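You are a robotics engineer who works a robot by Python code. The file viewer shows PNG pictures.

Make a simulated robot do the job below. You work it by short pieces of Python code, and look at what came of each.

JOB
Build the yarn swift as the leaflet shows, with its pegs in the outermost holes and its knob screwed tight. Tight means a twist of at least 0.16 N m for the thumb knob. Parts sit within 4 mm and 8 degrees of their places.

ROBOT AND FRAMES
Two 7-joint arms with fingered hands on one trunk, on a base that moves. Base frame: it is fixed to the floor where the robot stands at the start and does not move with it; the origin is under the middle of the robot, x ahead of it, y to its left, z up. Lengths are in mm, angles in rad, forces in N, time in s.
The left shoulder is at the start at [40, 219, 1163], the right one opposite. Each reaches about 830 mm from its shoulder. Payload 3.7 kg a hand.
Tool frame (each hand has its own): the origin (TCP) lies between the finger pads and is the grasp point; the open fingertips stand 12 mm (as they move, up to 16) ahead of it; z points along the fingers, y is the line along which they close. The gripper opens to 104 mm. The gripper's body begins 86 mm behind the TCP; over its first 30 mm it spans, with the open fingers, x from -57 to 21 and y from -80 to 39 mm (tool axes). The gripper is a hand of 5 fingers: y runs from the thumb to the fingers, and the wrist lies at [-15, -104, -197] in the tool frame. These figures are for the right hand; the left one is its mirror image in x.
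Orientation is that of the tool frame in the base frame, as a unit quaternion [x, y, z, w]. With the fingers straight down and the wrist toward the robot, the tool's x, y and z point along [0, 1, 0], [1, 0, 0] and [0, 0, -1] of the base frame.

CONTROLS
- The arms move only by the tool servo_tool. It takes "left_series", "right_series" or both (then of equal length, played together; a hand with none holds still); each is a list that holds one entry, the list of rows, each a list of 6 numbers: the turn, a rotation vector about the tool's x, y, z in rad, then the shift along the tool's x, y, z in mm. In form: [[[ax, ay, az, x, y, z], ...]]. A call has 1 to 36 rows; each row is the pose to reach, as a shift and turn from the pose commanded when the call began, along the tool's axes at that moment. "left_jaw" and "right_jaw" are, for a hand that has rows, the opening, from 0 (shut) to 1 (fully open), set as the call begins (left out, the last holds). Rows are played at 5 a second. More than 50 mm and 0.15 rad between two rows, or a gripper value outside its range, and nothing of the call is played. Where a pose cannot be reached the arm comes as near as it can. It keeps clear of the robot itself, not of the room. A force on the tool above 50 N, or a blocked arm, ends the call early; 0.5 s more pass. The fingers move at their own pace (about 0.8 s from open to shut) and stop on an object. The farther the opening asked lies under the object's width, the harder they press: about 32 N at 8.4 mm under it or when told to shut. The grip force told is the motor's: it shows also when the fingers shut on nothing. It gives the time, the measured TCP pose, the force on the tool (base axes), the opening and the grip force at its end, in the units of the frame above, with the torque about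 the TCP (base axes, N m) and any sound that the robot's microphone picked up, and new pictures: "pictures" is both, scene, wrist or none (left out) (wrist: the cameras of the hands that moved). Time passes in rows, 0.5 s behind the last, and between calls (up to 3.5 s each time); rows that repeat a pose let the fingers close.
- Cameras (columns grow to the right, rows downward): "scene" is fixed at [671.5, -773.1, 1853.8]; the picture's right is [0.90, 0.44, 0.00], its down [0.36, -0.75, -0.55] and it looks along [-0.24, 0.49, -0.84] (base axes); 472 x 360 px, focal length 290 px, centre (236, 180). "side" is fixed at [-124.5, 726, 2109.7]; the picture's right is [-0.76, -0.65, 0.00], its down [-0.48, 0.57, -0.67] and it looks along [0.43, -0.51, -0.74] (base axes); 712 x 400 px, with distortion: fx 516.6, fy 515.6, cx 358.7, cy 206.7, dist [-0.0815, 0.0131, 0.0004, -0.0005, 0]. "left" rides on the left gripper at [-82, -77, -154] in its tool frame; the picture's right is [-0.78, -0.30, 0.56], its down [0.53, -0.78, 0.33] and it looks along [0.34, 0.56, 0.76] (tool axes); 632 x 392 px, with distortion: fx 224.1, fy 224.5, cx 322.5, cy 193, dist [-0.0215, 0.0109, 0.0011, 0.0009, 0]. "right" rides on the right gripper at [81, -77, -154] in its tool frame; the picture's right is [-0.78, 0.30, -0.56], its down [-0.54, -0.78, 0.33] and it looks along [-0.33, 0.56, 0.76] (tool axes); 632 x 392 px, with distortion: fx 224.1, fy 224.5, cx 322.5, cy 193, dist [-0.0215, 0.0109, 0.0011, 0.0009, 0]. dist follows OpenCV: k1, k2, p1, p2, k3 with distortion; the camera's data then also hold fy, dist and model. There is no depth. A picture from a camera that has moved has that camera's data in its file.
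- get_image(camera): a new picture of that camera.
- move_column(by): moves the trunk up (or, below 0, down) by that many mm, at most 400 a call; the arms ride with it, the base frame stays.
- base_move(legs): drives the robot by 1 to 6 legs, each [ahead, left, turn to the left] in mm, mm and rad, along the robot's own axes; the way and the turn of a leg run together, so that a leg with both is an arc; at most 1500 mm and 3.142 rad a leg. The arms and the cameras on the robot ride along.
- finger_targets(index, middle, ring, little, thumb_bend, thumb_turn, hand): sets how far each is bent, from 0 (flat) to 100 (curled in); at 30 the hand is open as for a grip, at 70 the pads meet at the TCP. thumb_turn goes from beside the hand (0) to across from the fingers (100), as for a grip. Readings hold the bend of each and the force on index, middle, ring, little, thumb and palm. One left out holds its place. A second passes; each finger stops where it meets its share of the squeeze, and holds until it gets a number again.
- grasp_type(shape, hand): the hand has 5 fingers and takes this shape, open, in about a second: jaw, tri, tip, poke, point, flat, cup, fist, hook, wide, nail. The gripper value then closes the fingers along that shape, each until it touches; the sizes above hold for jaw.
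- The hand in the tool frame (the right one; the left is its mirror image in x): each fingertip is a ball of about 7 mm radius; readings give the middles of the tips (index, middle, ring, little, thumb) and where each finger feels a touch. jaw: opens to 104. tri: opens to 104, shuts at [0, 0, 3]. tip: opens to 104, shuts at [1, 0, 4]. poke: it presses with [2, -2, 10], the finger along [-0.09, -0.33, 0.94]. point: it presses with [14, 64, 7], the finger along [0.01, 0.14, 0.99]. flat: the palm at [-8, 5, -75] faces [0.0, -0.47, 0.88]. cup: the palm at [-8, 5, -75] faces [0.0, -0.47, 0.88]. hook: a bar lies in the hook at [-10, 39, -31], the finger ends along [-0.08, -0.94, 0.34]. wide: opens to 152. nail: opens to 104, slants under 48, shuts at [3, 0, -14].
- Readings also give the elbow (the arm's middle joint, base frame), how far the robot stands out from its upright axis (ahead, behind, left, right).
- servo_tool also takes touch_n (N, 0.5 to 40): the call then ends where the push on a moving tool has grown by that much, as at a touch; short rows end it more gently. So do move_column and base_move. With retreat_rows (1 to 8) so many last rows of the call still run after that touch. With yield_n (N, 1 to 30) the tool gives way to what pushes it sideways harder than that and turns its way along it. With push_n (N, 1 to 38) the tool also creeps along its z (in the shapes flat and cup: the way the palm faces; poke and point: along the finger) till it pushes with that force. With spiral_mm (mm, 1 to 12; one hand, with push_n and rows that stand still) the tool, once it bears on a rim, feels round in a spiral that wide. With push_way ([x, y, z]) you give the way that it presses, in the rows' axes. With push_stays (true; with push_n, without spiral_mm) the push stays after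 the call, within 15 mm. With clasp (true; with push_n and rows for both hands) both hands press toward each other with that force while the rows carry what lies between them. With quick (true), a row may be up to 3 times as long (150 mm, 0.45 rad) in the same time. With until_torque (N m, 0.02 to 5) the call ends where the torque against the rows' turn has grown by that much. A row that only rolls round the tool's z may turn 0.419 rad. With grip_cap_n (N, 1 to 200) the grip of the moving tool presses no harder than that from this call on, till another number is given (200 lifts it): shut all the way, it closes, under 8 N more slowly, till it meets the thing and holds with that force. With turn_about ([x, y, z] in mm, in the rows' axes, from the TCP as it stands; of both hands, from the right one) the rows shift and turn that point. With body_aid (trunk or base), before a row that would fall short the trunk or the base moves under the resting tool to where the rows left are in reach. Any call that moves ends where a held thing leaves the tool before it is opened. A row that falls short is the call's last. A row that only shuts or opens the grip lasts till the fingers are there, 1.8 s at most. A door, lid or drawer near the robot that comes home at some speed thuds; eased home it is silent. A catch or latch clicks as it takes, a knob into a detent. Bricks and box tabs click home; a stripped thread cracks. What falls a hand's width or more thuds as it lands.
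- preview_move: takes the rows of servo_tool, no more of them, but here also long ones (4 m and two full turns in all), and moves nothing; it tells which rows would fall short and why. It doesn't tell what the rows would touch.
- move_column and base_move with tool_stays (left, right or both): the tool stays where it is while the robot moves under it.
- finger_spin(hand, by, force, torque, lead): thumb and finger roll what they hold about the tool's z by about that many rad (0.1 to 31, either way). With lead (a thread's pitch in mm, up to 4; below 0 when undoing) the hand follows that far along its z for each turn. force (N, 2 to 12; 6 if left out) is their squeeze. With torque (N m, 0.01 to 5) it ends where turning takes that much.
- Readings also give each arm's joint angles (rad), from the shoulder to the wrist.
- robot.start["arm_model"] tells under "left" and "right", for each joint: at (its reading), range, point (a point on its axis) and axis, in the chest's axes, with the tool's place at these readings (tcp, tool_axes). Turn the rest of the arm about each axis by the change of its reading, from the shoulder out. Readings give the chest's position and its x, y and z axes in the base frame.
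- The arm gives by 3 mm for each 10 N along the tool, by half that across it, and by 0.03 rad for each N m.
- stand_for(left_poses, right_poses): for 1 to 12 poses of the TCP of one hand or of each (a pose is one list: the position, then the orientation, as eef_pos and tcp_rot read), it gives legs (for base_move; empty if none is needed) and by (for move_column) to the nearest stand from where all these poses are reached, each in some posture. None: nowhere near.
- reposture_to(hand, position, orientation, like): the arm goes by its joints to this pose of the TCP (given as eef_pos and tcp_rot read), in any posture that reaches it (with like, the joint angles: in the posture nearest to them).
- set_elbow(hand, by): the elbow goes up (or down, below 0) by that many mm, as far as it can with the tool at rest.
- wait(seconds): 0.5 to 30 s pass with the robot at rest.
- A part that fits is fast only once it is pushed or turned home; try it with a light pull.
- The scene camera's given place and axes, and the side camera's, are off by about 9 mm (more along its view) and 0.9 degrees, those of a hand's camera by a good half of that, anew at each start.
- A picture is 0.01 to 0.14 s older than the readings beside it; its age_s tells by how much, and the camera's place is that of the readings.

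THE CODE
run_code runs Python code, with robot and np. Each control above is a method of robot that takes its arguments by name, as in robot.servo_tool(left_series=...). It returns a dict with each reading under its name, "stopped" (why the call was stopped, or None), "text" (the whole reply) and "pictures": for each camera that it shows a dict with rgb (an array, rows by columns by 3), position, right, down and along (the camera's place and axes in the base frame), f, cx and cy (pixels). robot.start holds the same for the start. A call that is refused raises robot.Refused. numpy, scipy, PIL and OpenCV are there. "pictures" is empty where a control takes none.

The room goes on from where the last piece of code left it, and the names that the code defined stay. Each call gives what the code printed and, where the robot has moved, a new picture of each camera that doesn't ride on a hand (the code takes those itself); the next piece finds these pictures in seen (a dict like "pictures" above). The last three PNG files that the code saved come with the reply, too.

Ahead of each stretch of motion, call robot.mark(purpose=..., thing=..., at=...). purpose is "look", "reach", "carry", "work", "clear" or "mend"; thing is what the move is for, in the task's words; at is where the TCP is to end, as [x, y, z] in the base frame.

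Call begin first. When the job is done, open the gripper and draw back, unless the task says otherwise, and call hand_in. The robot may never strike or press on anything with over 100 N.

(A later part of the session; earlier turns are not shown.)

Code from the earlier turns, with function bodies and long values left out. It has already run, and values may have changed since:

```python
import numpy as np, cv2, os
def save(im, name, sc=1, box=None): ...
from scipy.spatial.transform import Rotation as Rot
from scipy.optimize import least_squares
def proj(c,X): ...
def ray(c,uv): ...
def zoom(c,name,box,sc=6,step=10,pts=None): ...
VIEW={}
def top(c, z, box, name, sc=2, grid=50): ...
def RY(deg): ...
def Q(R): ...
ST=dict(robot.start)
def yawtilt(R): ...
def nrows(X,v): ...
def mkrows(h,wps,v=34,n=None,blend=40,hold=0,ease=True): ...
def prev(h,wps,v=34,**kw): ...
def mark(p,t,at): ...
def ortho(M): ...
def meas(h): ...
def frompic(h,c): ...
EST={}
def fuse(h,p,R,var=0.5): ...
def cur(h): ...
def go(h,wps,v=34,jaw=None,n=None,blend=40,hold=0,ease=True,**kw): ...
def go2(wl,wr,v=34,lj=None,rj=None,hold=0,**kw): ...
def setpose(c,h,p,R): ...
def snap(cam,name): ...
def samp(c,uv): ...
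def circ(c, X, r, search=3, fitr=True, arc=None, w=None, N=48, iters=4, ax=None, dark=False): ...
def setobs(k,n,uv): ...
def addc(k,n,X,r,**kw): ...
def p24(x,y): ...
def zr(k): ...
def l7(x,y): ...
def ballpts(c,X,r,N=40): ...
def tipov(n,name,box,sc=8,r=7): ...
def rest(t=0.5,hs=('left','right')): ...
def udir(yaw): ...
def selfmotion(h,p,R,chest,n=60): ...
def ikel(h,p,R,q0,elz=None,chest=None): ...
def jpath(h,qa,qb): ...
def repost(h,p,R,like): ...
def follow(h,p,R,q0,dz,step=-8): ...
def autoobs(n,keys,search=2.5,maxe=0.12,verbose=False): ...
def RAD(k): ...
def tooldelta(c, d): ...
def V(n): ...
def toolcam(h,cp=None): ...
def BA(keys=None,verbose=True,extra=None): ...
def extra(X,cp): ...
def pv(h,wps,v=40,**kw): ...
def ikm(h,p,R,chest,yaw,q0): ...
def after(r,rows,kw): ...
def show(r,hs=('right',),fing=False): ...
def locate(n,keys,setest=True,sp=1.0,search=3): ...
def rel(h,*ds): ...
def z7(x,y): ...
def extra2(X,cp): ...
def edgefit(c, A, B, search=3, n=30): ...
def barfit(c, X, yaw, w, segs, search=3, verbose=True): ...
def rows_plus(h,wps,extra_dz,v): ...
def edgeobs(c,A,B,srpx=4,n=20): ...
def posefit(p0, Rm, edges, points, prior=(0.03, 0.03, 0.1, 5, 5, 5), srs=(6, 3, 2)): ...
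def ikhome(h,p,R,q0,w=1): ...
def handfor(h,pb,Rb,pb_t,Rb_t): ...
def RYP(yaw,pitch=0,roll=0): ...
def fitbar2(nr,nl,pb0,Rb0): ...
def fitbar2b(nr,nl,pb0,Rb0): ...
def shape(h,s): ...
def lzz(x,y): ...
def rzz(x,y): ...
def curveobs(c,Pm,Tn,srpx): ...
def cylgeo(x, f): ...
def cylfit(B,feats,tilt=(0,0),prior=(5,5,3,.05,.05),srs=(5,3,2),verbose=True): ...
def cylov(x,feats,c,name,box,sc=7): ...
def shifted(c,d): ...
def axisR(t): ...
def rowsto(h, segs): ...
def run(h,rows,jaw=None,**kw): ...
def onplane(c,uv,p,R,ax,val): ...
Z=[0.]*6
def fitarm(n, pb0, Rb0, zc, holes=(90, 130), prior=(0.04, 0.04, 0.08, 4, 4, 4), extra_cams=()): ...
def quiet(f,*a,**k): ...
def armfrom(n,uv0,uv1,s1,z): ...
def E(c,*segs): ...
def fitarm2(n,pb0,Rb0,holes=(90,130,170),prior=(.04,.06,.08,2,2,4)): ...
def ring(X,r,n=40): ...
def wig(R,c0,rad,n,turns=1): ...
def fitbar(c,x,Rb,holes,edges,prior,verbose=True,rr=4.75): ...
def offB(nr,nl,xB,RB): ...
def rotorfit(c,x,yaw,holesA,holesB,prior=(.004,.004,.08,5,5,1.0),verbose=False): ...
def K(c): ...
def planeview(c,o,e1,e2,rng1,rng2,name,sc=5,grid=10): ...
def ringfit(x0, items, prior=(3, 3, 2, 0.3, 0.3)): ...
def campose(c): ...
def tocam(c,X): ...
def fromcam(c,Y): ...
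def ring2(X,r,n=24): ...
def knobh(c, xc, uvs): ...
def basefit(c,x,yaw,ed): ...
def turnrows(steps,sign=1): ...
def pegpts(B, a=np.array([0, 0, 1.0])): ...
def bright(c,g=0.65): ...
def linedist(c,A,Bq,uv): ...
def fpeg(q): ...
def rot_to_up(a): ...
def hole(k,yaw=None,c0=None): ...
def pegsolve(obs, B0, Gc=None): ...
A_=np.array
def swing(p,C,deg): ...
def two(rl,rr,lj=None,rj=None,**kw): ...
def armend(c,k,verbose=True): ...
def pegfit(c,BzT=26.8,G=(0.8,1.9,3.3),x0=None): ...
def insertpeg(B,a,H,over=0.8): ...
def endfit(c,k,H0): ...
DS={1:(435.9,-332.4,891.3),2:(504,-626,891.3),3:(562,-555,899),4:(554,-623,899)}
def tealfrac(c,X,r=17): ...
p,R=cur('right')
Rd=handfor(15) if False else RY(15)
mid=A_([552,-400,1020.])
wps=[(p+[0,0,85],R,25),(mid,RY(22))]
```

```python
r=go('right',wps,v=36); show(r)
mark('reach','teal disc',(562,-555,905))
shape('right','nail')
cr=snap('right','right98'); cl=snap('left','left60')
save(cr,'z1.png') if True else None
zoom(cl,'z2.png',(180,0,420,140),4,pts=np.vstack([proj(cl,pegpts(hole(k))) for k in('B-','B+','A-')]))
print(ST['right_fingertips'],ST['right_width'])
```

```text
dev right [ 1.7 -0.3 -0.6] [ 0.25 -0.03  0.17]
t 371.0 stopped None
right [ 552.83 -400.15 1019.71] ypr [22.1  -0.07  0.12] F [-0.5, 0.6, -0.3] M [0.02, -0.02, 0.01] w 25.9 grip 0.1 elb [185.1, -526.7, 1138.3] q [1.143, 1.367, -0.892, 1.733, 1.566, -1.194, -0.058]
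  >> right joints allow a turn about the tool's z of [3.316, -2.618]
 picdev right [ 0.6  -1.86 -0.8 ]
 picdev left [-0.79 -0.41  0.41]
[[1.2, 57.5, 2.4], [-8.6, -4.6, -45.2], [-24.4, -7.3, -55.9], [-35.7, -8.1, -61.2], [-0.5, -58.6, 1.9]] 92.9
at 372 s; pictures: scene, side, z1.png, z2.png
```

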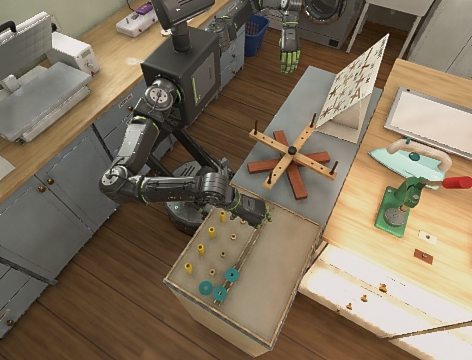

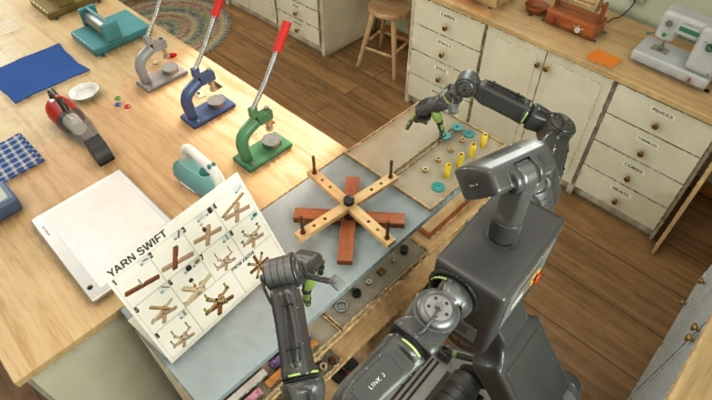

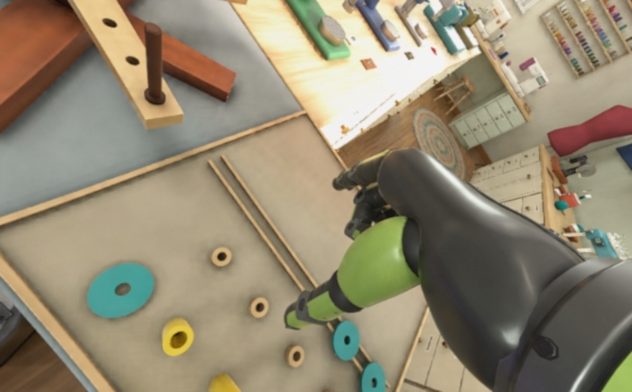

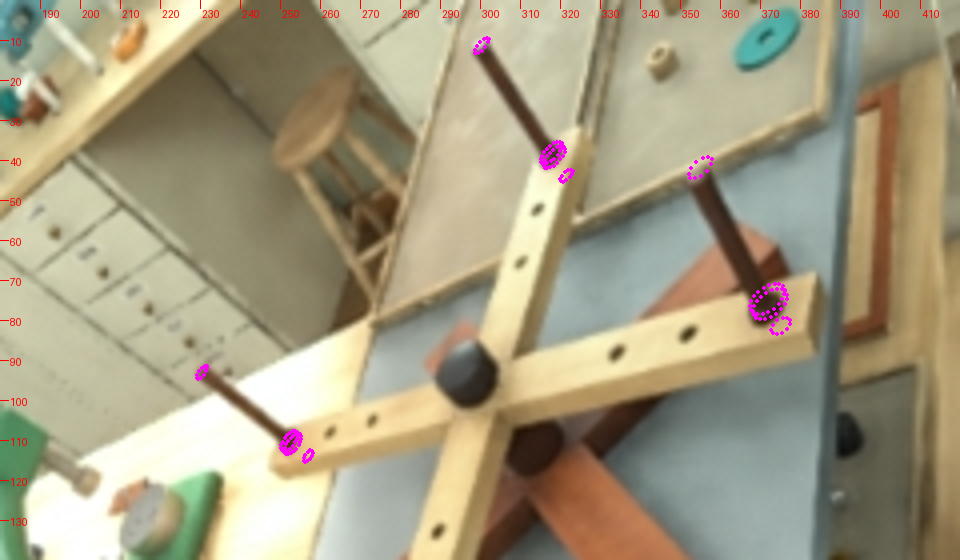

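```python
GD=A_([1.5,-0.5,0])
tp=A_([562.3,-555.5,903.])-Rd@GD
r=go('right',[(tp+[0,0,55],Rd,30),(tp,Rd)],v=34,jaw=0.46); show(r,fing=True)
cr=snap('right','right99')
zoom(cr,'z1.png',(250,170,400,310),7,pts=np.vstack([proj(cr,ring(A_([562.3,-555.5,899]),22,48)),proj(cr,ring(A_([562.3,-555.5,899]),5.35,16))]))
```

```text
dev right [-0.97 -0.08 -0.8 ] [-0.23 -0.11  0.27]
t 377.1 stopped None
right [ 562.68 -556.86  902.59] ypr [15.15 -0.03 -0.14] F [0.8, 0.1, -0.3] M [0.02, 0.02, 0.02] w 48.4 grip 0.0 elb [179.0, -527.7, 1125.2] q [0.974, 1.374, -1.026, 1.229, 1.805, -0.918, -0.562]
  tips [[1.3, 30.9, -13.7], [-9.4, -4.4, -47.7], [-24.7, -7.8, -54.6], [-35.7, -8.1, -61.2], [0.1, -31.2, -13.3]] ff [0.0, 0.0, 0.0, 0.1, 0.0, 0.0] touch None
  >> right joints allow a turn about the tool's z of [2.967, -0.873]
 picdev right [ 0.69 -1.44  0.14]
at 377 s; pictures: scene, side, z1.png
```

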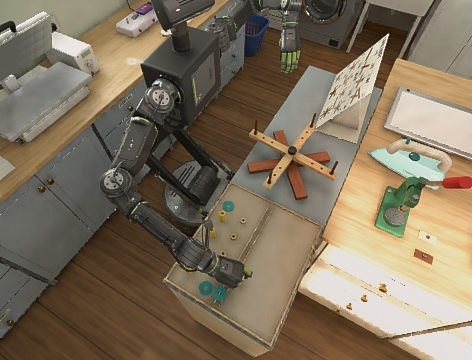

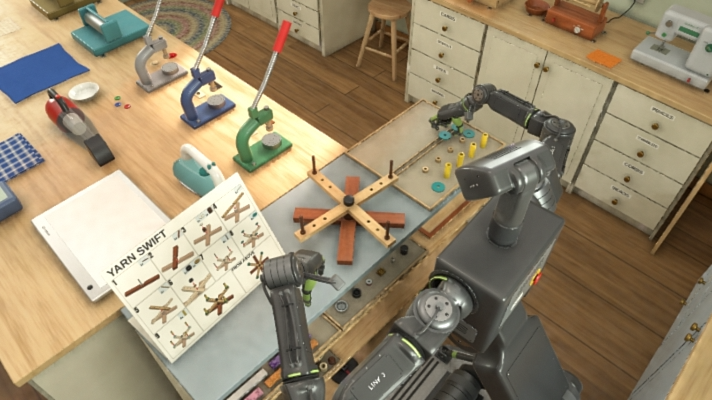

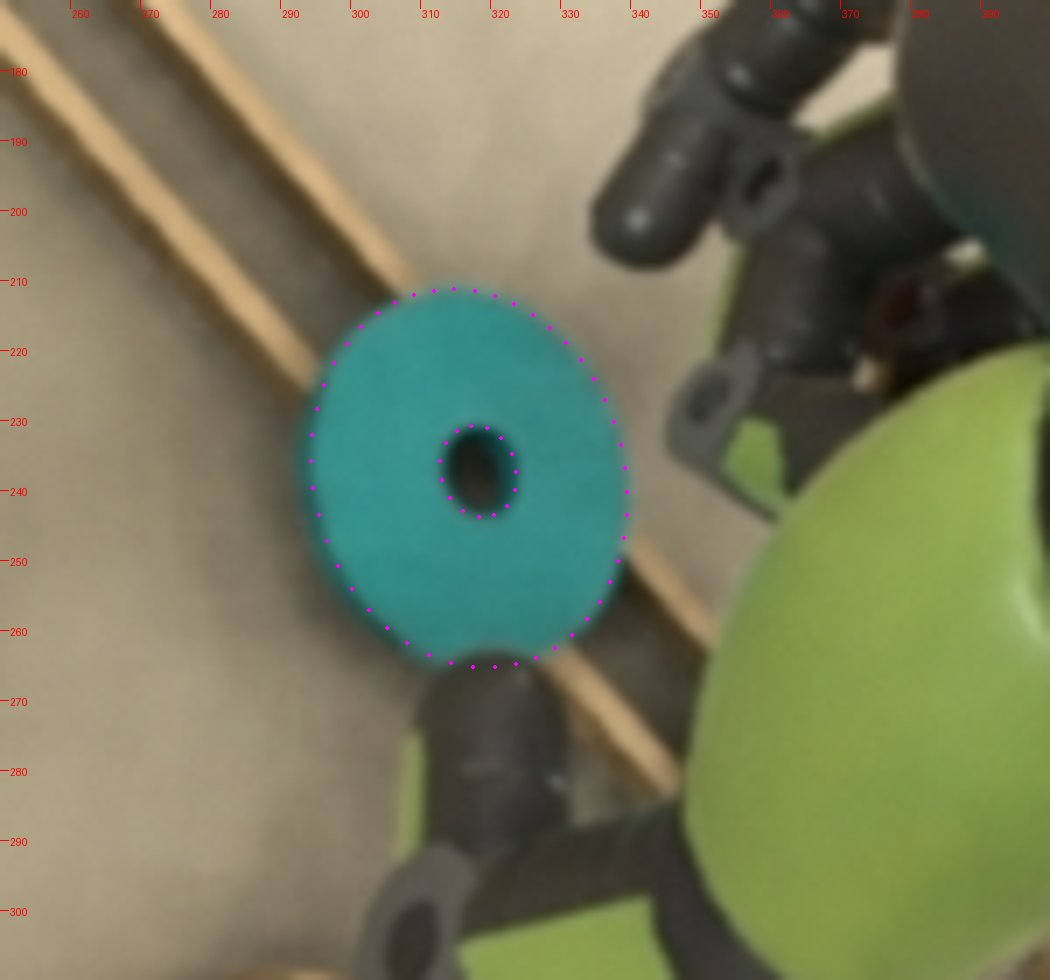

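```python
def tealness(s): return (s[...,1]+s[...,2])/2-s[...,0]
def discobs(c,x,rad,sign,sr,N):
    n=np.r_[x[3:],1.]; n/=np.linalg.norm(n); e1=np.cross([0,1,0],n); e1/=np.linalg.norm(e1); e2=np.cross(n,e1)
    ang=np.linspace(0,2*np.pi,N,endpoint=False); dirs=np.outer(np.cos(ang),e1)+np.outer(np.sin(ang),e2)
    t=np.linspace(-sr,sr,int(sr*12)+1)
    def prof(o):
        Pp=x[:3]+dirs[:,None,:]*(rad+sign*(t+o))[None,:,None]
        return samp(c,proj(c,Pp.reshape(-1,3)).reshape(N,len(t),2))
    h=0.55
    dd=np.linalg.norm(prof(-h)-prof(h),axis=-1); tin=tealness(prof(-1.6)); 
    ref=np.median(tealness(samp(c,proj(c,x[:3]+dirs*13)[None])[0]))
    g=dd*(tin>0.72*ref)*(tealness(prof(-h))-tealness(prof(h))>0.08*ref)
    im=g.argmax(1); ok=(g.max(1)>8)&(im>1)&(im<len(t)-2)
    g2=np.maximum(dd-0.6*g.max(1,keepdims=True),0)*(np.abs(t[None]-t[im][:,None])<1.0)+1e-9
    te=(g2*t).sum(1)/g2.sum(1)
    P=x[:3]+dirs*(rad+sign*te)[:,None]
    return proj(c,P)[ok],P[ok]
def discfit(c,X0,tilt=(0,0),prior=(5,5,5,.3,.3),R1=22.05,R2=5.35,fingers=True,usehole=True,srs=(4,2.5,1.5,1.5)):
    x=np.r_[X0,tilt].astype(float); x0=x.copy()
    pT,RT=c['tcp']
    for sr in srs:
        u1,P1=discobs(c,x,R1,1,sr,96); u2,_=discobs(c,x,R2,-1,min(sr,2.5),20)
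        if fingers and 'tips' in c:
            tp_=pT+c['tips'][[0,4]]@RT.T; tu=proj(c,tp_); rp=8.5*c['f']/np.linalg.norm(tp_-c['position'],axis=1)
            keep=(np.linalg.norm(u1[:,None]-tu[None],axis=-1)>rp[None]).all(1); u1=u1[keep]
        if not usehole: u2=u2[:0]
        rays=[(ray(c,u),R1) for u in u1]+[(ray(c,u),R2) for u in u2]
        A0=A_([r_[0][0] for r_ in rays]); D0=A_([r_[0][1] for r_ in rays]); RR=A_([r_[1] for r_ in rays])
        def f(q):
            n=np.r_[q[3:],1.]; P=A0+D0*(((q[:3]-A0)@n)/(D0@n))[:,None]
            return np.r_[(np.linalg.norm(P-q[:3],axis=1)-RR)/0.15,(q-x0)/prior]
        s_=least_squares(f,x,loss='cauchy',x_scale=[1,1,1,.03,.03]); x=s_.x
    n=np.r_[x[3:],1.]; n/=np.linalg.norm(n)
    print('disc',x[:3],'tilt',np.degrees(x[3:]),'n',len(u1),len(u2),'err',round(float(np.median(np.abs(s_.fun[:-5]))*.15),3),'tool',RT.T@(x[:3]-pT),np.degrees(RT.T@n)[:2])
    return x[:3],n,np.vstack([u1,u2])
def discpts(X,n,rs=(22.05,5.35)):
    Ra=axisR(n[:2]/n[2]); return np.vstack([X+ring((0,0,0),r_,48 if r_>10 else 16)@Ra.T for r_ in rs])
X,n,uu=discfit(cr,A_([562.3,-555.5,899]))
X,n,uu=discfit(cr,A_([562.3,-555.5,899]),prior=(5,5,5,.003,.003))
zoom(cr,'z1.png',(270,190,370,290),9,pts=uu)
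```

```text
disc [ 561.95 -555.32  899.77] tilt [0.94 0.5 ] n 88 20 err 0.112 tool [ 2.21 -0.4   2.87] [0.04 1.06]
disc [ 562.03 -555.4   899.61] tilt [0.67 0.31] n 88 20 err 0.096 tool [ 2.12 -0.34  3.02] [-0.06  0.75]
at 377 s; pictures: z1.png
```

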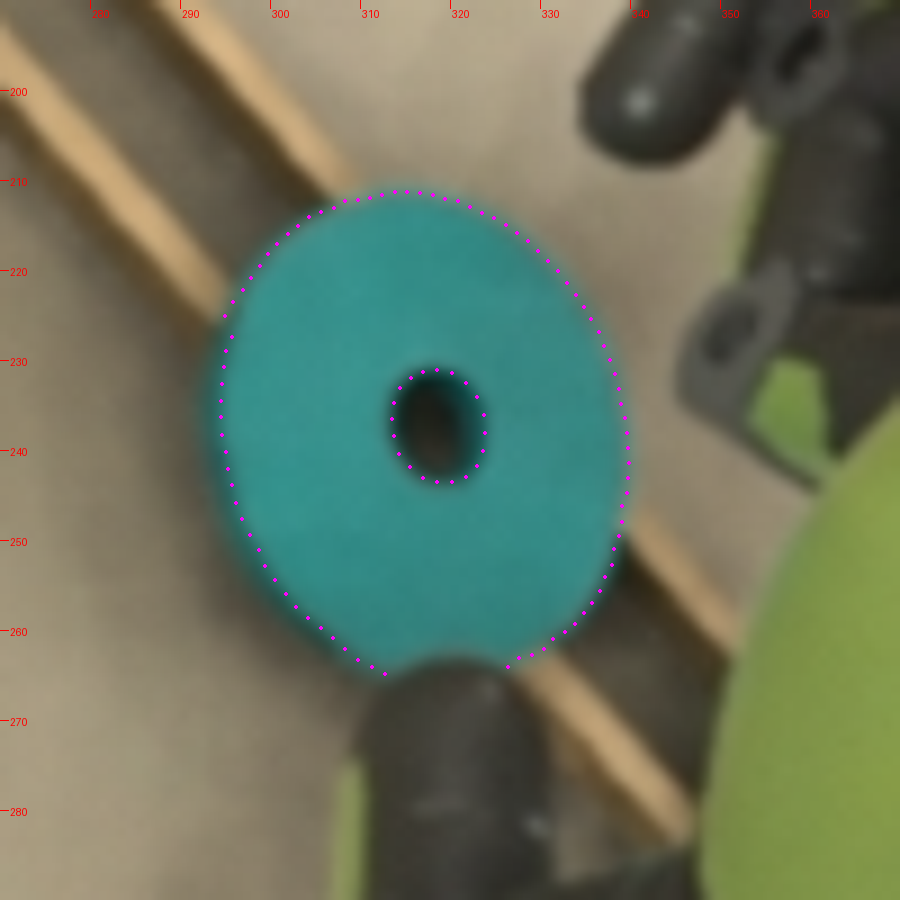

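```python
mark('reach','teal disc',(562.5,-556,888.6))
r=run('right',[[0,0,0,0.8*k,0.1*k,14.0*k] for k in (0.4,0.75,1)],touch_n=3); show(r)
if not r.get('stopped'):
    r=run('right',[Z]*4,jaw=0,grip_cap_n=5); show(r,fing=True)
cr=snap('right','right100')
X,n,uu=discfit(cr,X)
zoom(cr,'z1.png',(270,180,390,290),8,pts=uu)
```

```text
dev right [-0.02  1.59  0.06] [-0.05 -0.04  0.1 ]
t 378.2 stopped None
right [ 562.81 -556.17  888.65] ypr [15.21 -0.03 -0.21] F [0.9, -0.1, 0.4] M [-0.01, 0.01, 0.03] w 48.4 grip 0.0 elb [182.2, -525.2, 1123.0] q [0.946, 1.365, -1.031, 1.222, 1.815, -0.885, -0.576]
  >> right joints allow a turn about the tool's z of [2.793, -0.873]
 dev right [-0.21  0.97  0.45] [ 0.06 -0.1   0.07]
t 379.8 stopped None
right [ 562.76 -555.95  888.75] ypr [15.22 -0.06 -0.2 ] F [-0.5, -0.9, 1.3] M [0.04, -0.02, -0.02] w 36.7 grip 4.6 elb [182.5, -526.5, 1122.5] q [0.946, 1.365, -1.031, 1.222, 1.815, -0.885, -0.574]
  tips [[2.1, 25.5, -14.3], [-7.5, -4.5, -54.7], [-24.8, -7.0, -62.1], [-35.5, -7.0, -68.4], [0.7, -27.2, -14.2]] ff [4.9, 0.1, 0.1, 0.0, 5.1, 0.0] touch [[-1.3, 21.3, -9.0], None, None, None, [-1.9, -21.7, -7.3]]
  >> right_mean force [-0.2, 0.02, 0.84]
  >> right joints allow a turn about the tool's z of [2.793, -0.873]
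 picdev right [-0.42  1.18  0.65]
disc [ 561.78 -555.34  899.39] tilt [1.57 0.94] n 68 20 err 0.111 tool [  0.58  -0.76 -10.52] [0.28 1.8 ]
at 380 s; pictures: scene, side, z1.png
```

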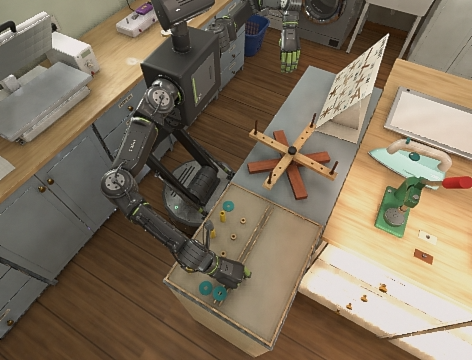

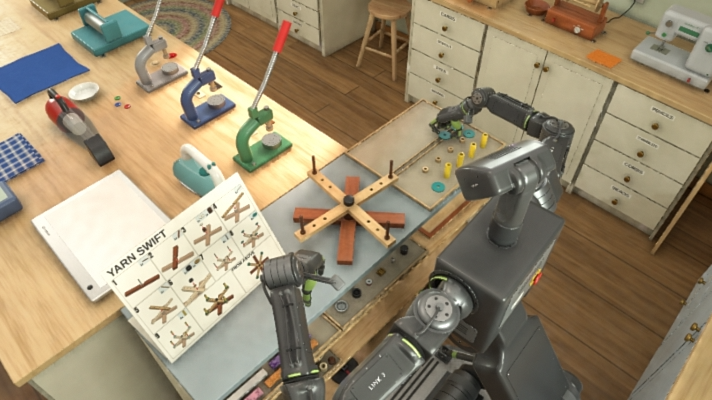

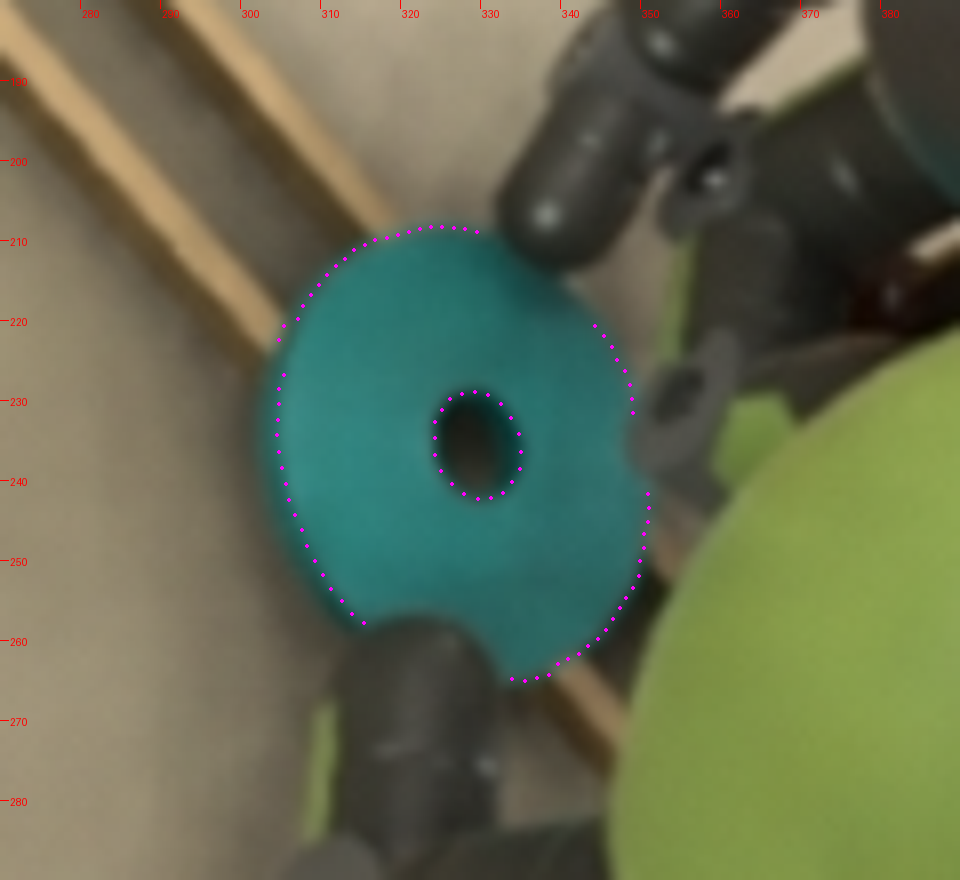

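```python
def liftgo(h,lifts,wps,v=34,**kw):
    # slow straight lift, then the flowing path, in one call
    p,R=cur(h); up=[[0,0,0]+list(map(float,R.T@A_([0,0,d]))) for d in lifts]
    e=EST[h]; keep=e['p'].copy(); 
    rows=mkrows(h,wps,v,None,40,0,True)
    rows=[r_ for r_ in rows if (R@A_(r_[3:]))[2]>lifts[-1]+8 or np.linalg.norm(r_[3:])>lifts[-1]+8]
    return up+rows
p,R=cur('right')
PTOP=1028.6
Hk=hole('B+'); R1=RY(25)
hov=A_([Hk[0],Hk[1],PTOP+12+3-10.5])-R1@A_([30.6,5,0])
wps=[(A_([p[0],p[1],1010]),R,45),(hov+A_([-20,-60,12]),R1,30),(hov,R1)]
rows=liftgo('right',(4,11,22),wps,v=36)
print(len(rows),np.round(A_(rows)[:8,3:],1), np.round(np.linalg.norm(np.diff(A_(rows)[:,3:],axis=0),axis=1)))
print(robot.preview_move(right_series=[rows])['text'].split('\n')[0])
```

```text
21 [[  -0.     0.    -4. ]
 [  -0.     0.   -11. ]
 [  -0.1    0.   -22. ]
 [  -0.2    0.   -59.5]
 [   1.5    1.5  -94.2]
 [  18.6   14.8 -119.9]
 [  45.6   35.7 -126. ]
 [  73.    56.9 -129. ]] [ 7. 11. 37. 35. 34. 35. 35. 35. 35. 35. 35. 35. 35. 35. 35. 35. 35. 29. 17.  6.]
every row is in reach
at 380 s; pictures: scene, side
```

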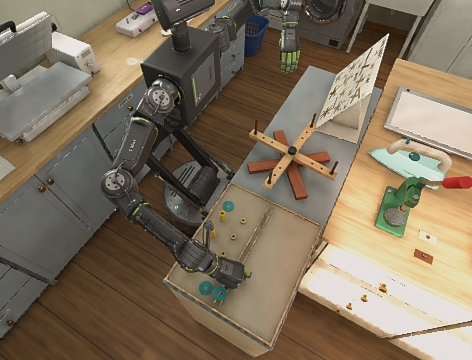

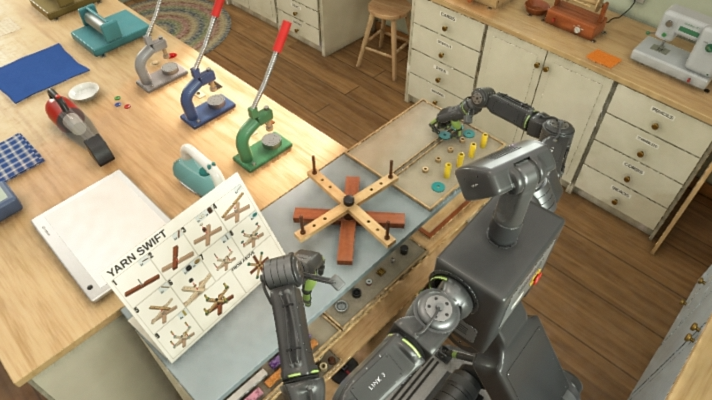

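```python
rows=liftgo('right',(4,11,22,38),wps,v=36)
mark('carry','teal disc',(Hk[0],Hk[1],995))
r=run('right',rows); show(r,fing=True)
cr=snap('right','right101'); cl=snap('left','left61')
p,R=cur('right')
X,n,uu=discfit(cr,p+R@A_([0.6,-0.8,-10.5]))
zoom(cr,'z1.png',(200,150,390,310),5,pts=np.vstack([uu,proj(cr,pegpts(Hk))]))
zoom(cl,'z2.png',(200,55,290,130),9,pts=np.vstack([proj(cl,pegpts(Hk)),proj(cl,discpts(X,n))]))
```

```text
dev right [ 1.51 -0.53  2.2 ] [ 0.    0.   -0.41]
t 385.3 stopped None
right [ 747.45 -100.23 1034.2 ] ypr [24.77  0.    0.  ] F [-0.2, -0.1, 0.7] M [0.01, 0.02, 0.02] w 36.3 grip 4.6 elb [416.7, -303.9, 1148.7] q [1.499, 0.321, -1.119, 0.991, 1.157, -1.248, 0.176]
  tips [[2.1, 25.5, -14.3], [-8.3, -2.8, -57.0], [-25.0, -5.3, -63.9], [-36.1, -6.3, -68.8], [1.8, -27.0, -14.7]] ff [4.0, 0.0, 0.1, 0.0, 3.9, 0.0] touch [[-2.7, 21.5, -8.1], None, None, None, [-1.1, -21.8, -7.1]]
  >> right joints allow a turn about the tool's z of [1.396, -0.698]
 picdev right [ 0.81 -1.15  2.3 ]
 picdev left [ 0.15  1.81 -0.71]
disc [ 748.75 -100.34 1039.72] tilt [-8.73  9.49] n 50 20 err 0.094 tool [-0.18  1.05 -4.76] [12.02 -3.91]
at 385 s; pictures: scene, side, z1.png, z2.png
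```

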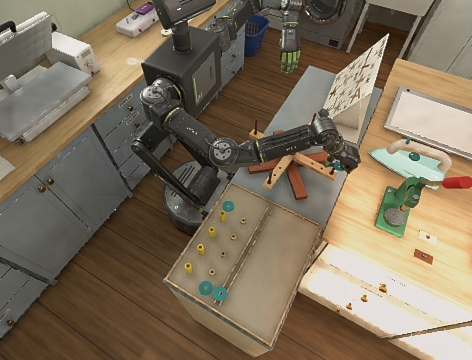

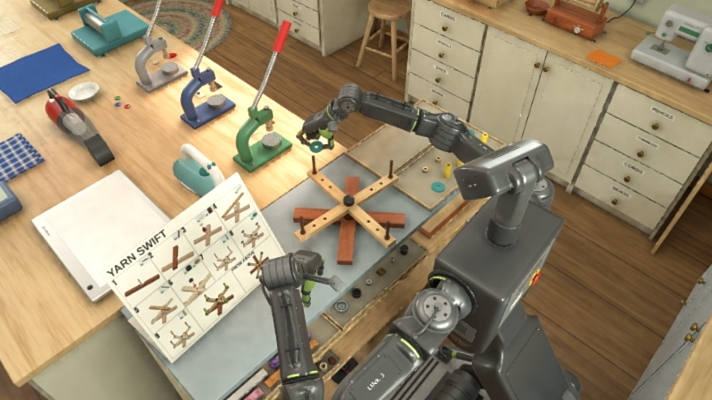

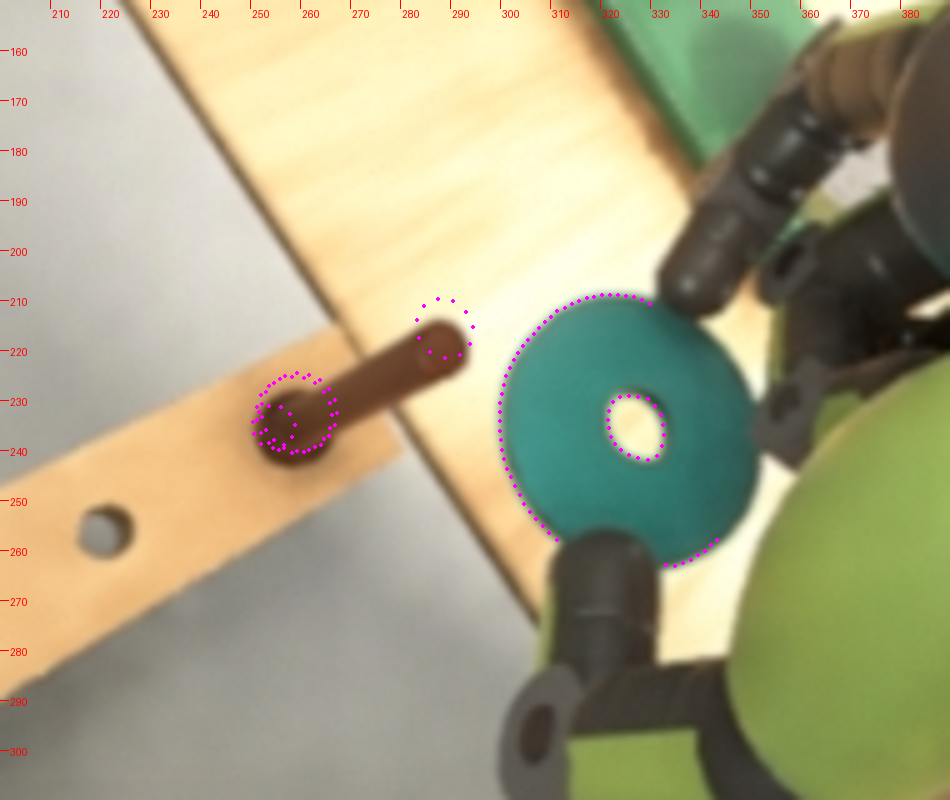

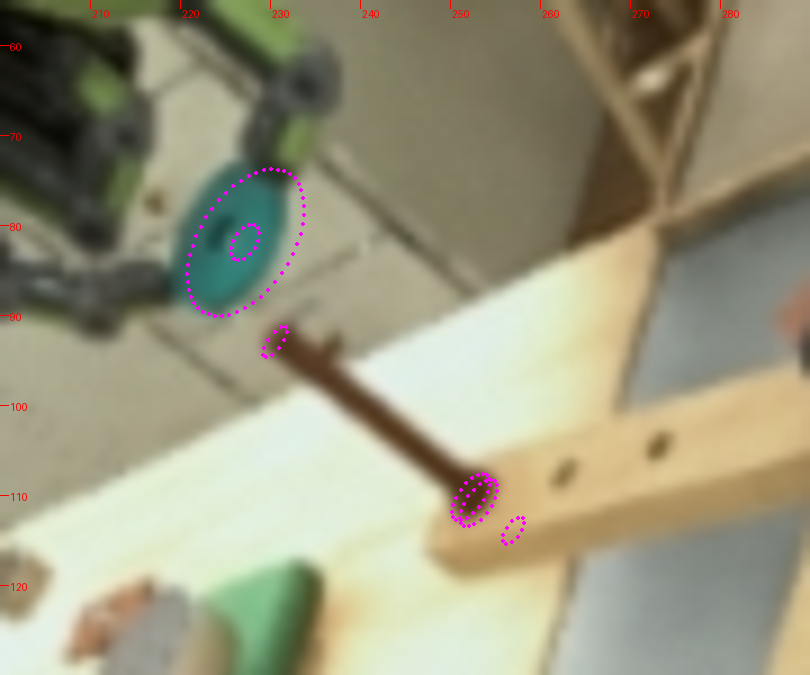

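```python
def discfit2(c,zt=-9.3,sz=0.5,X0=None,tilt=(0,0),verbose=True):
    pT,RT=c['tcp']
    if X0 is None: X0=pT+RT@A_([0.6,-0.8,zt])
    x=np.r_[X0,tilt,0.]; x0=x.copy()
    for sr in (4,2.5,1.5,1.5):
        u1,_=discobs(c,x[:5],22.05-x[5],1,sr,96); u2,_=discobs(c,x[:5],5.35+x[5],-1,min(sr,2),20)
        tu=proj(c,pT+c['tips'][[0,4]]@RT.T); rp=8.5*c['f']/np.linalg.norm(pT+c['tips'][[0,4]]@RT.T-c['position'],axis=1)
        u1=u1[(np.linalg.norm(u1[:,None]-tu[None],axis=-1)>rp[None]).all(1)]
        rays=[ray(c,u) for u in np.vstack([u1,u2])]; A0=A_([r_[0] for r_ in rays]); D0=A_([r_[1] for r_ in rays])
        RR=np.r_[np.full(len(u1),22.05),np.full(len(u2),5.35)]; sg=np.r_[np.full(len(u1),-1.),np.full(len(u2),1.)]
        def f(q):
            n=np.r_[q[3:5],1.]; P=A0+D0*(((q[:3]-A0)@n)/(D0@n))[:,None]
            e=(np.linalg.norm(P-q[:3],axis=1)-RR-sg*q[5])/0.15
            e=np.sign(e)*np.sqrt(np.log1p(e*e))*0.5
            return np.r_[e,((RT.T@(q[:3]-pT))[2]-zt)/sz,q[5]/0.4]
        s_=least_squares(f,x,x_scale=[1,1,1,.03,.03,.2]); x=s_.x
    n=np.r_[x[3:5],1.]; n/=np.linalg.norm(n)
    if verbose: print('disc',x[:3],'tilt',np.degrees(x[3:5]),'bloom',round(x[5],2),'n',len(u1),len(u2),'tool',RT.T@(x[:3]-pT),np.degrees(RT.T@n)[:2])
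    return x[:3],n,np.vstack([u1,u2])
X,n,uu=discfit2(cr)
Hh,x_,Rb_=armend(cr,'B+'); print(Hh)
def pegtop(c,uvtop,Hc,L=71.):
    a0,d=ray(c,A_(uvtop,float)); z=Hc[2]+L; return a0+d*(z-a0[2])/d[2]
T=pegtop(cr,(287.8,219.6),Hh); print('top',T)
print('left: disc',proj(cl,X),'peg top',proj(cl,T),'collar',proj(cl,Hh+[0,0,1.5]))
zoom(cr,'z1.png',(240,190,360,280),8,step=5,pts=np.vstack([proj(cr,discpts(X,n)),proj(cr,ring(T,4.9,16)),proj(cr,ring(Hh,8,24))]))
```

```text
disc [ 746.55  -99.87 1044.16] tilt [-6.83 14.25] bloom -0.27 n 41 20 tool [ 1.18 -0.76 -9.2 ] [15.29 -0.28]
  e [70. 16.  0.] [160.  16.   0.] 20 -0.07 0.07
  e [ 70. -16.   0.] [160. -16.   0.] 20 0.06 0.07
  p (90, 0, 0) [-0.04  0.  ]
  p (130, 0, 0) [0.06 0.01]
[736.18 -72.56 956.27]
top [ 736.02  -72.07 1027.27]
left: disc [[226.14  80.45]] peg top [[231.79  92.39]] collar [[253.86 109.87]]
at 385 s; pictures: z1.png
```

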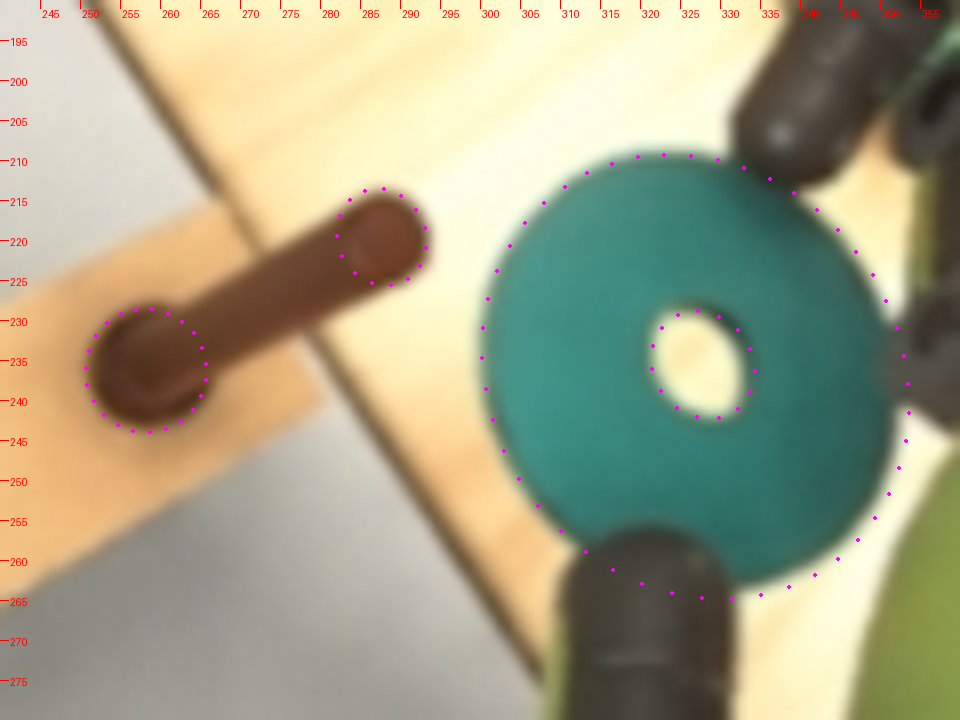

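```python
def huet(s): return ((s[...,1]+s[...,2])/2-s[...,0])/(s.sum(-1)/3+15)
def silobs(c,x,rad,sign,sr,N,th=3.):
    n=np.r_[x[3:5],1.]; n/=np.linalg.norm(n); e1=np.cross([0,1,0],n); e1/=np.linalg.norm(e1); e2=np.cross(n,e1)
    ang=np.linspace(0,2*np.pi,N,endpoint=False); dirs=np.outer(np.cos(ang),e1)+np.outer(np.sin(ang),e2)
    near=(dirs@(c['position']-x[:3]))*sign>0
    C=x[:3]-np.outer(near,n)*th
    t=np.linspace(-sr,sr,int(sr*12)+1)
    def prof(o):
        Pp=C[:,None,:]+dirs[:,None,:]*(rad+sign*(t+o))[None,:,None]
        return samp(c,proj(c,Pp.reshape(-1,3)).reshape(N,len(t),2))
    h=0.55; pi,po=prof(-1.5),prof(1.5)
    dd=np.linalg.norm(prof(-h)-prof(h),axis=-1)
    g=dd*(huet(pi)>0.13)*(huet(po)<0.1)*(po.sum(-1)>pi.sum(-1)+40)
    im=g.argmax(1); ok=(g.max(1)>12)&(im>1)&(im<len(t)-2)
    g2=np.maximum(dd-0.6*g.max(1,keepdims=True),0)*(np.abs(t[None]-t[im][:,None])<1.0)+1e-9
    te=(g2*t).sum(1)/g2.sum(1)
    return proj(c,C+dirs*(rad+sign*te)[:,None])[ok]
def discsil(c,zt=-9.3,sz=0.7,x=None,th=3.,extra=None):
    pT,RT=c['tcp']
    x=np.r_[pT+RT@A_([0.6,-0.8,zt]),0,0,0.] if x is None else np.array(x,float)
    for sr in (4,2.5,1.5,1.5):
        u1=silobs(c,x,22.05-x[5],1,sr,96); u2=silobs(c,x,5.35+x[5],-1,min(sr,2),20)
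        tw=pT+c['tips'][[0,4]]@RT.T; tu=proj(c,tw); rp=8.5*c['f']/np.linalg.norm(tw-c['position'],axis=1)
        u1=u1[(np.linalg.norm(u1[:,None]-tu[None],axis=-1)>rp[None]).all(1)]
        rays=[ray(c,u) for u in np.vstack([u1,u2])]; A0=A_([r_[0] for r_ in rays]); D0=A_([r_[1] for r_ in rays]); k=len(u1)
        def f(q):
            n=np.r_[q[3:5],1.]; n/=np.linalg.norm(n); rho=[]
            for C in (q[:3],q[:3]-th*n):
                P=A0+D0*(((C-A0)@n)/(D0@n))[:,None]; rho.append(np.linalg.norm(P-C,axis=1))
            e=np.r_[np.minimum(*rho)[:k]-22.05+q[5],np.maximum(*rho)[k:]-5.35-q[5]]/0.15
            e=np.sign(e)*np.sqrt(np.log1p(e*e))*0.5
            return np.r_[e,((RT.T@(q[:3]-pT))[2]-zt)/sz,q[5]/0.3]
        s_=least_squares(f,x,x_scale=[1,1,1,.03,.03,.2]); x=s_.x
    n=np.r_[x[3:5],1.]; n/=np.linalg.norm(n)
    print('disc',x[:3],'tilt',np.degrees(x[3:5]),'bloom',round(x[5],2),'n',len(u1),len(u2),'res',round(float(np.median(np.abs(s_.fun[:-2]))),2),'tool',RT.T@(x[:3]-pT),np.degrees(RT.T@n)[:2])
    return x[:3],n,np.vstack([u1,u2])
X,n,uu=discsil(cr,x=np.r_[X,n[:2]/n[2],0])
print('left: disc',proj(cl,X-1.5*n),'peg top',proj(cl,T),'collar',proj(cl,Hh+[0,0,1.5]))
zoom(cr,'z1.png',(280,195,360,275),11,step=5,pts=uu)
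zoom(cr,'z2.png',(280,195,360,275),11,step=5,pts=np.vstack([proj(cr,discpts(X,n)),proj(cr,discpts(X-3*n,n))]))
```

```text
disc [ 747.3   -99.69 1043.63] tilt [-4.51 11.01] bloom 0.15 n 72 20 res 0.18 tool [ 1.02  0.   -8.66] [11.7   0.45]
left: disc [[226.64  81.14]] peg top [[231.79  92.39]] collar [[253.86 109.87]]
at 385 s; pictures: z1.png, z2.png
```

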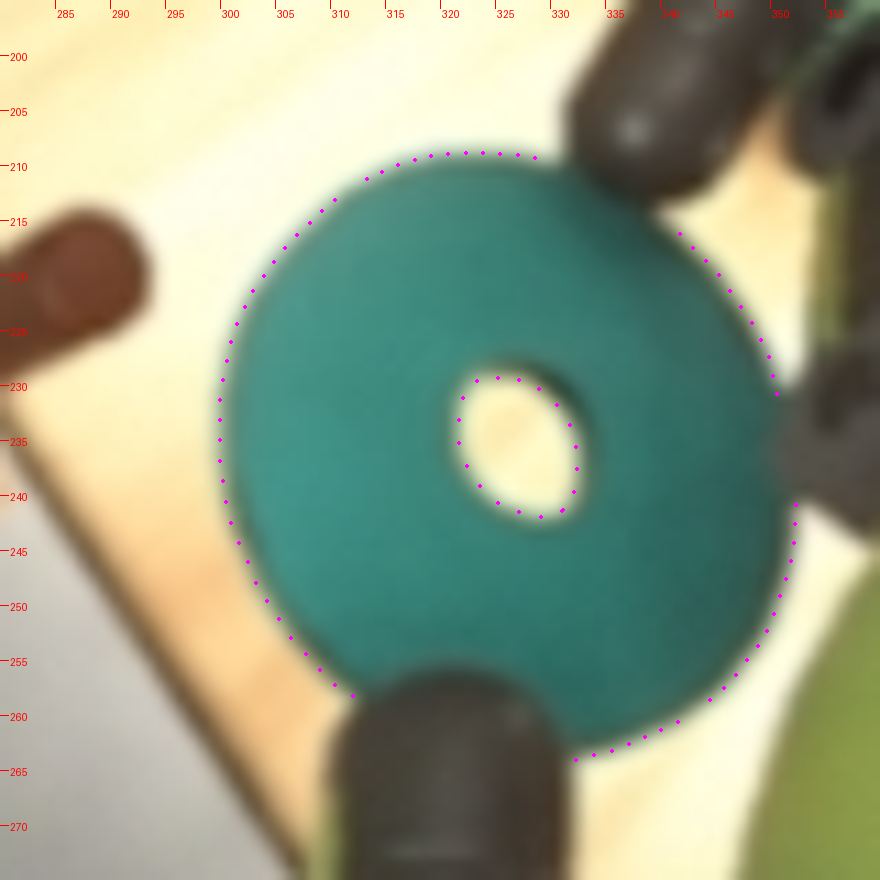

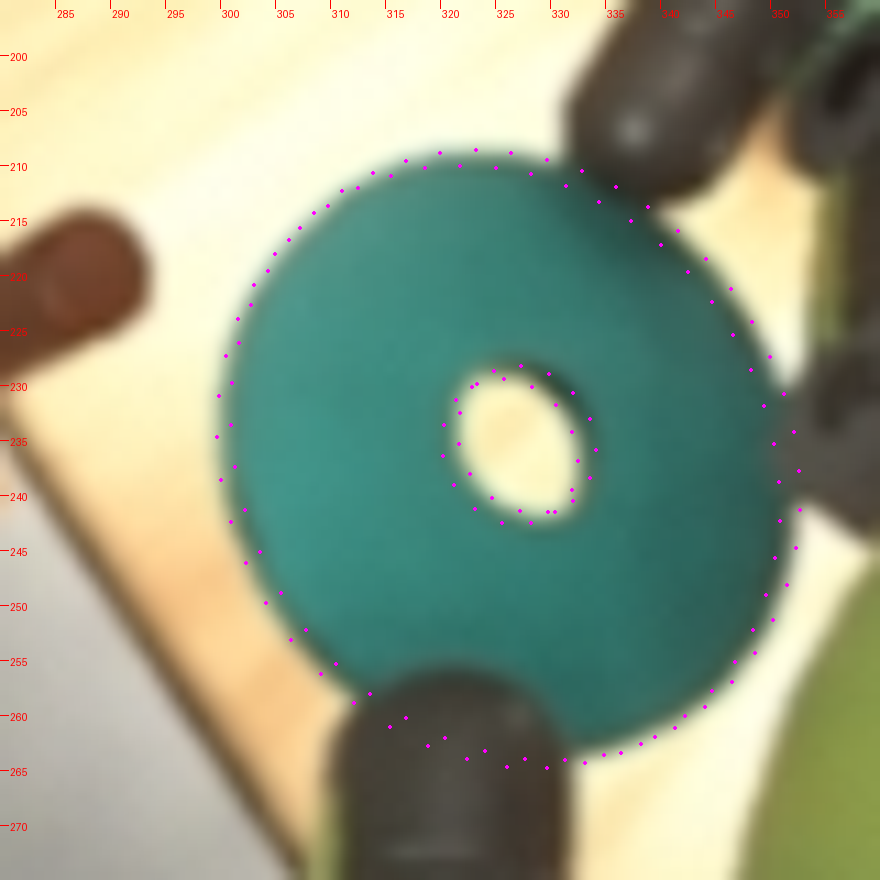

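```python
def overpeg(X,n,T,gap=3.,frac=1.):
    p,R=cur('right'); Rl=rot_to_up(n)
    Rl=Rot.from_rotvec(Rot.from_matrix(Rl).as_rotvec()*frac).as_matrix()
    e=X-3*n
    return T+[0,0,gap]+Rl@(p-e),Rl@R
p1,R1=overpeg(X,n,T)
print(p1,yawtilt(R1))
rows=rowsto('right',[(p1+[0,0,5],R1,4),(p1,R1,2)])
rr=rowsto('right',[(p1+[0,0,5],R1,4),(p1+[0,0,-55],R1,4)])
t=robot.preview_move(right_series=[rr])['text'].split('\n')[0]; print(t)
if t.startswith('every'):
    r=run('right',rows,touch_n=2); show(r,fing=True)
    cr=snap('right','right102'); cl=snap('left','left62')
    X,n,uu=discsil(cr,zt=-8.8)
    Hh,x_,Rb_=armend(cr,'B+'); print(Hh)
    zoom(cr,'z1.png',(260,195,360,275),10,step=5,pts=np.vstack([proj(cr,discpts(X,n)),proj(cr,ring(T,4.9,16)),proj(cr,ring(Hh,8,24))]))
    zoom(cl,'z2.png',(200,55,290,130),9)
```

```text
[ 735.75  -71.34 1024.59] [24.65 -0.45 11.79]
every row is in reach
 dev right [ 0.95 -0.26 -0.39] [ 0.03 -0.19 -0.18]
t 387.4 stopped None
right [ 736.01  -71.41 1024.48] ypr [24.59 -0.52 11.77] F [-0.5, -0.1, -0.2] M [0.01, 0.03, 0.02] w 36.3 grip 4.3 elb [412.3, -301.7, 1129.3] q [1.429, 0.318, -1.035, 0.99, 1.251, -1.213, 0.208]
  tips [[2.1, 25.5, -14.3], [-8.3, -2.8, -57.0], [-25.0, -5.3, -63.9], [-36.1, -6.3, -68.8], [1.8, -27.0, -14.7]] ff [4.0, 0.0, 0.0, 0.1, 3.9, 0.0] touch [[-2.2, 21.3, -7.6], None, None, None, [-1.3, -20.5, -6.9]]
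  >> right joints allow a turn about the tool's z of [1.396, -0.698]
 picdev right [ 1.14  0.34 -0.89]
 picdev left [ 0.23  1.74 -0.75]
disc [ 736.32  -72.01 1033.33] tilt [-0.43  0.25] bloom 0.26 n 66 12 res 0.17 tool [ 1.22 -0.14 -8.98] [12.06  0.22]
  e [70. 16.  0.] [160.  16.   0.] 20 -0.1 0.1
  e [ 70. -16.   0.] [160. -16.   0.] 20 0.11 0.12
  p (90, 0, 0) [-0.03  0.04]
  p (130, 0, 0) [ 0.04 -0.05]
[736.26 -72.42 957.29]
at 387 s; pictures: scene, side, z1.png, z2.png
```

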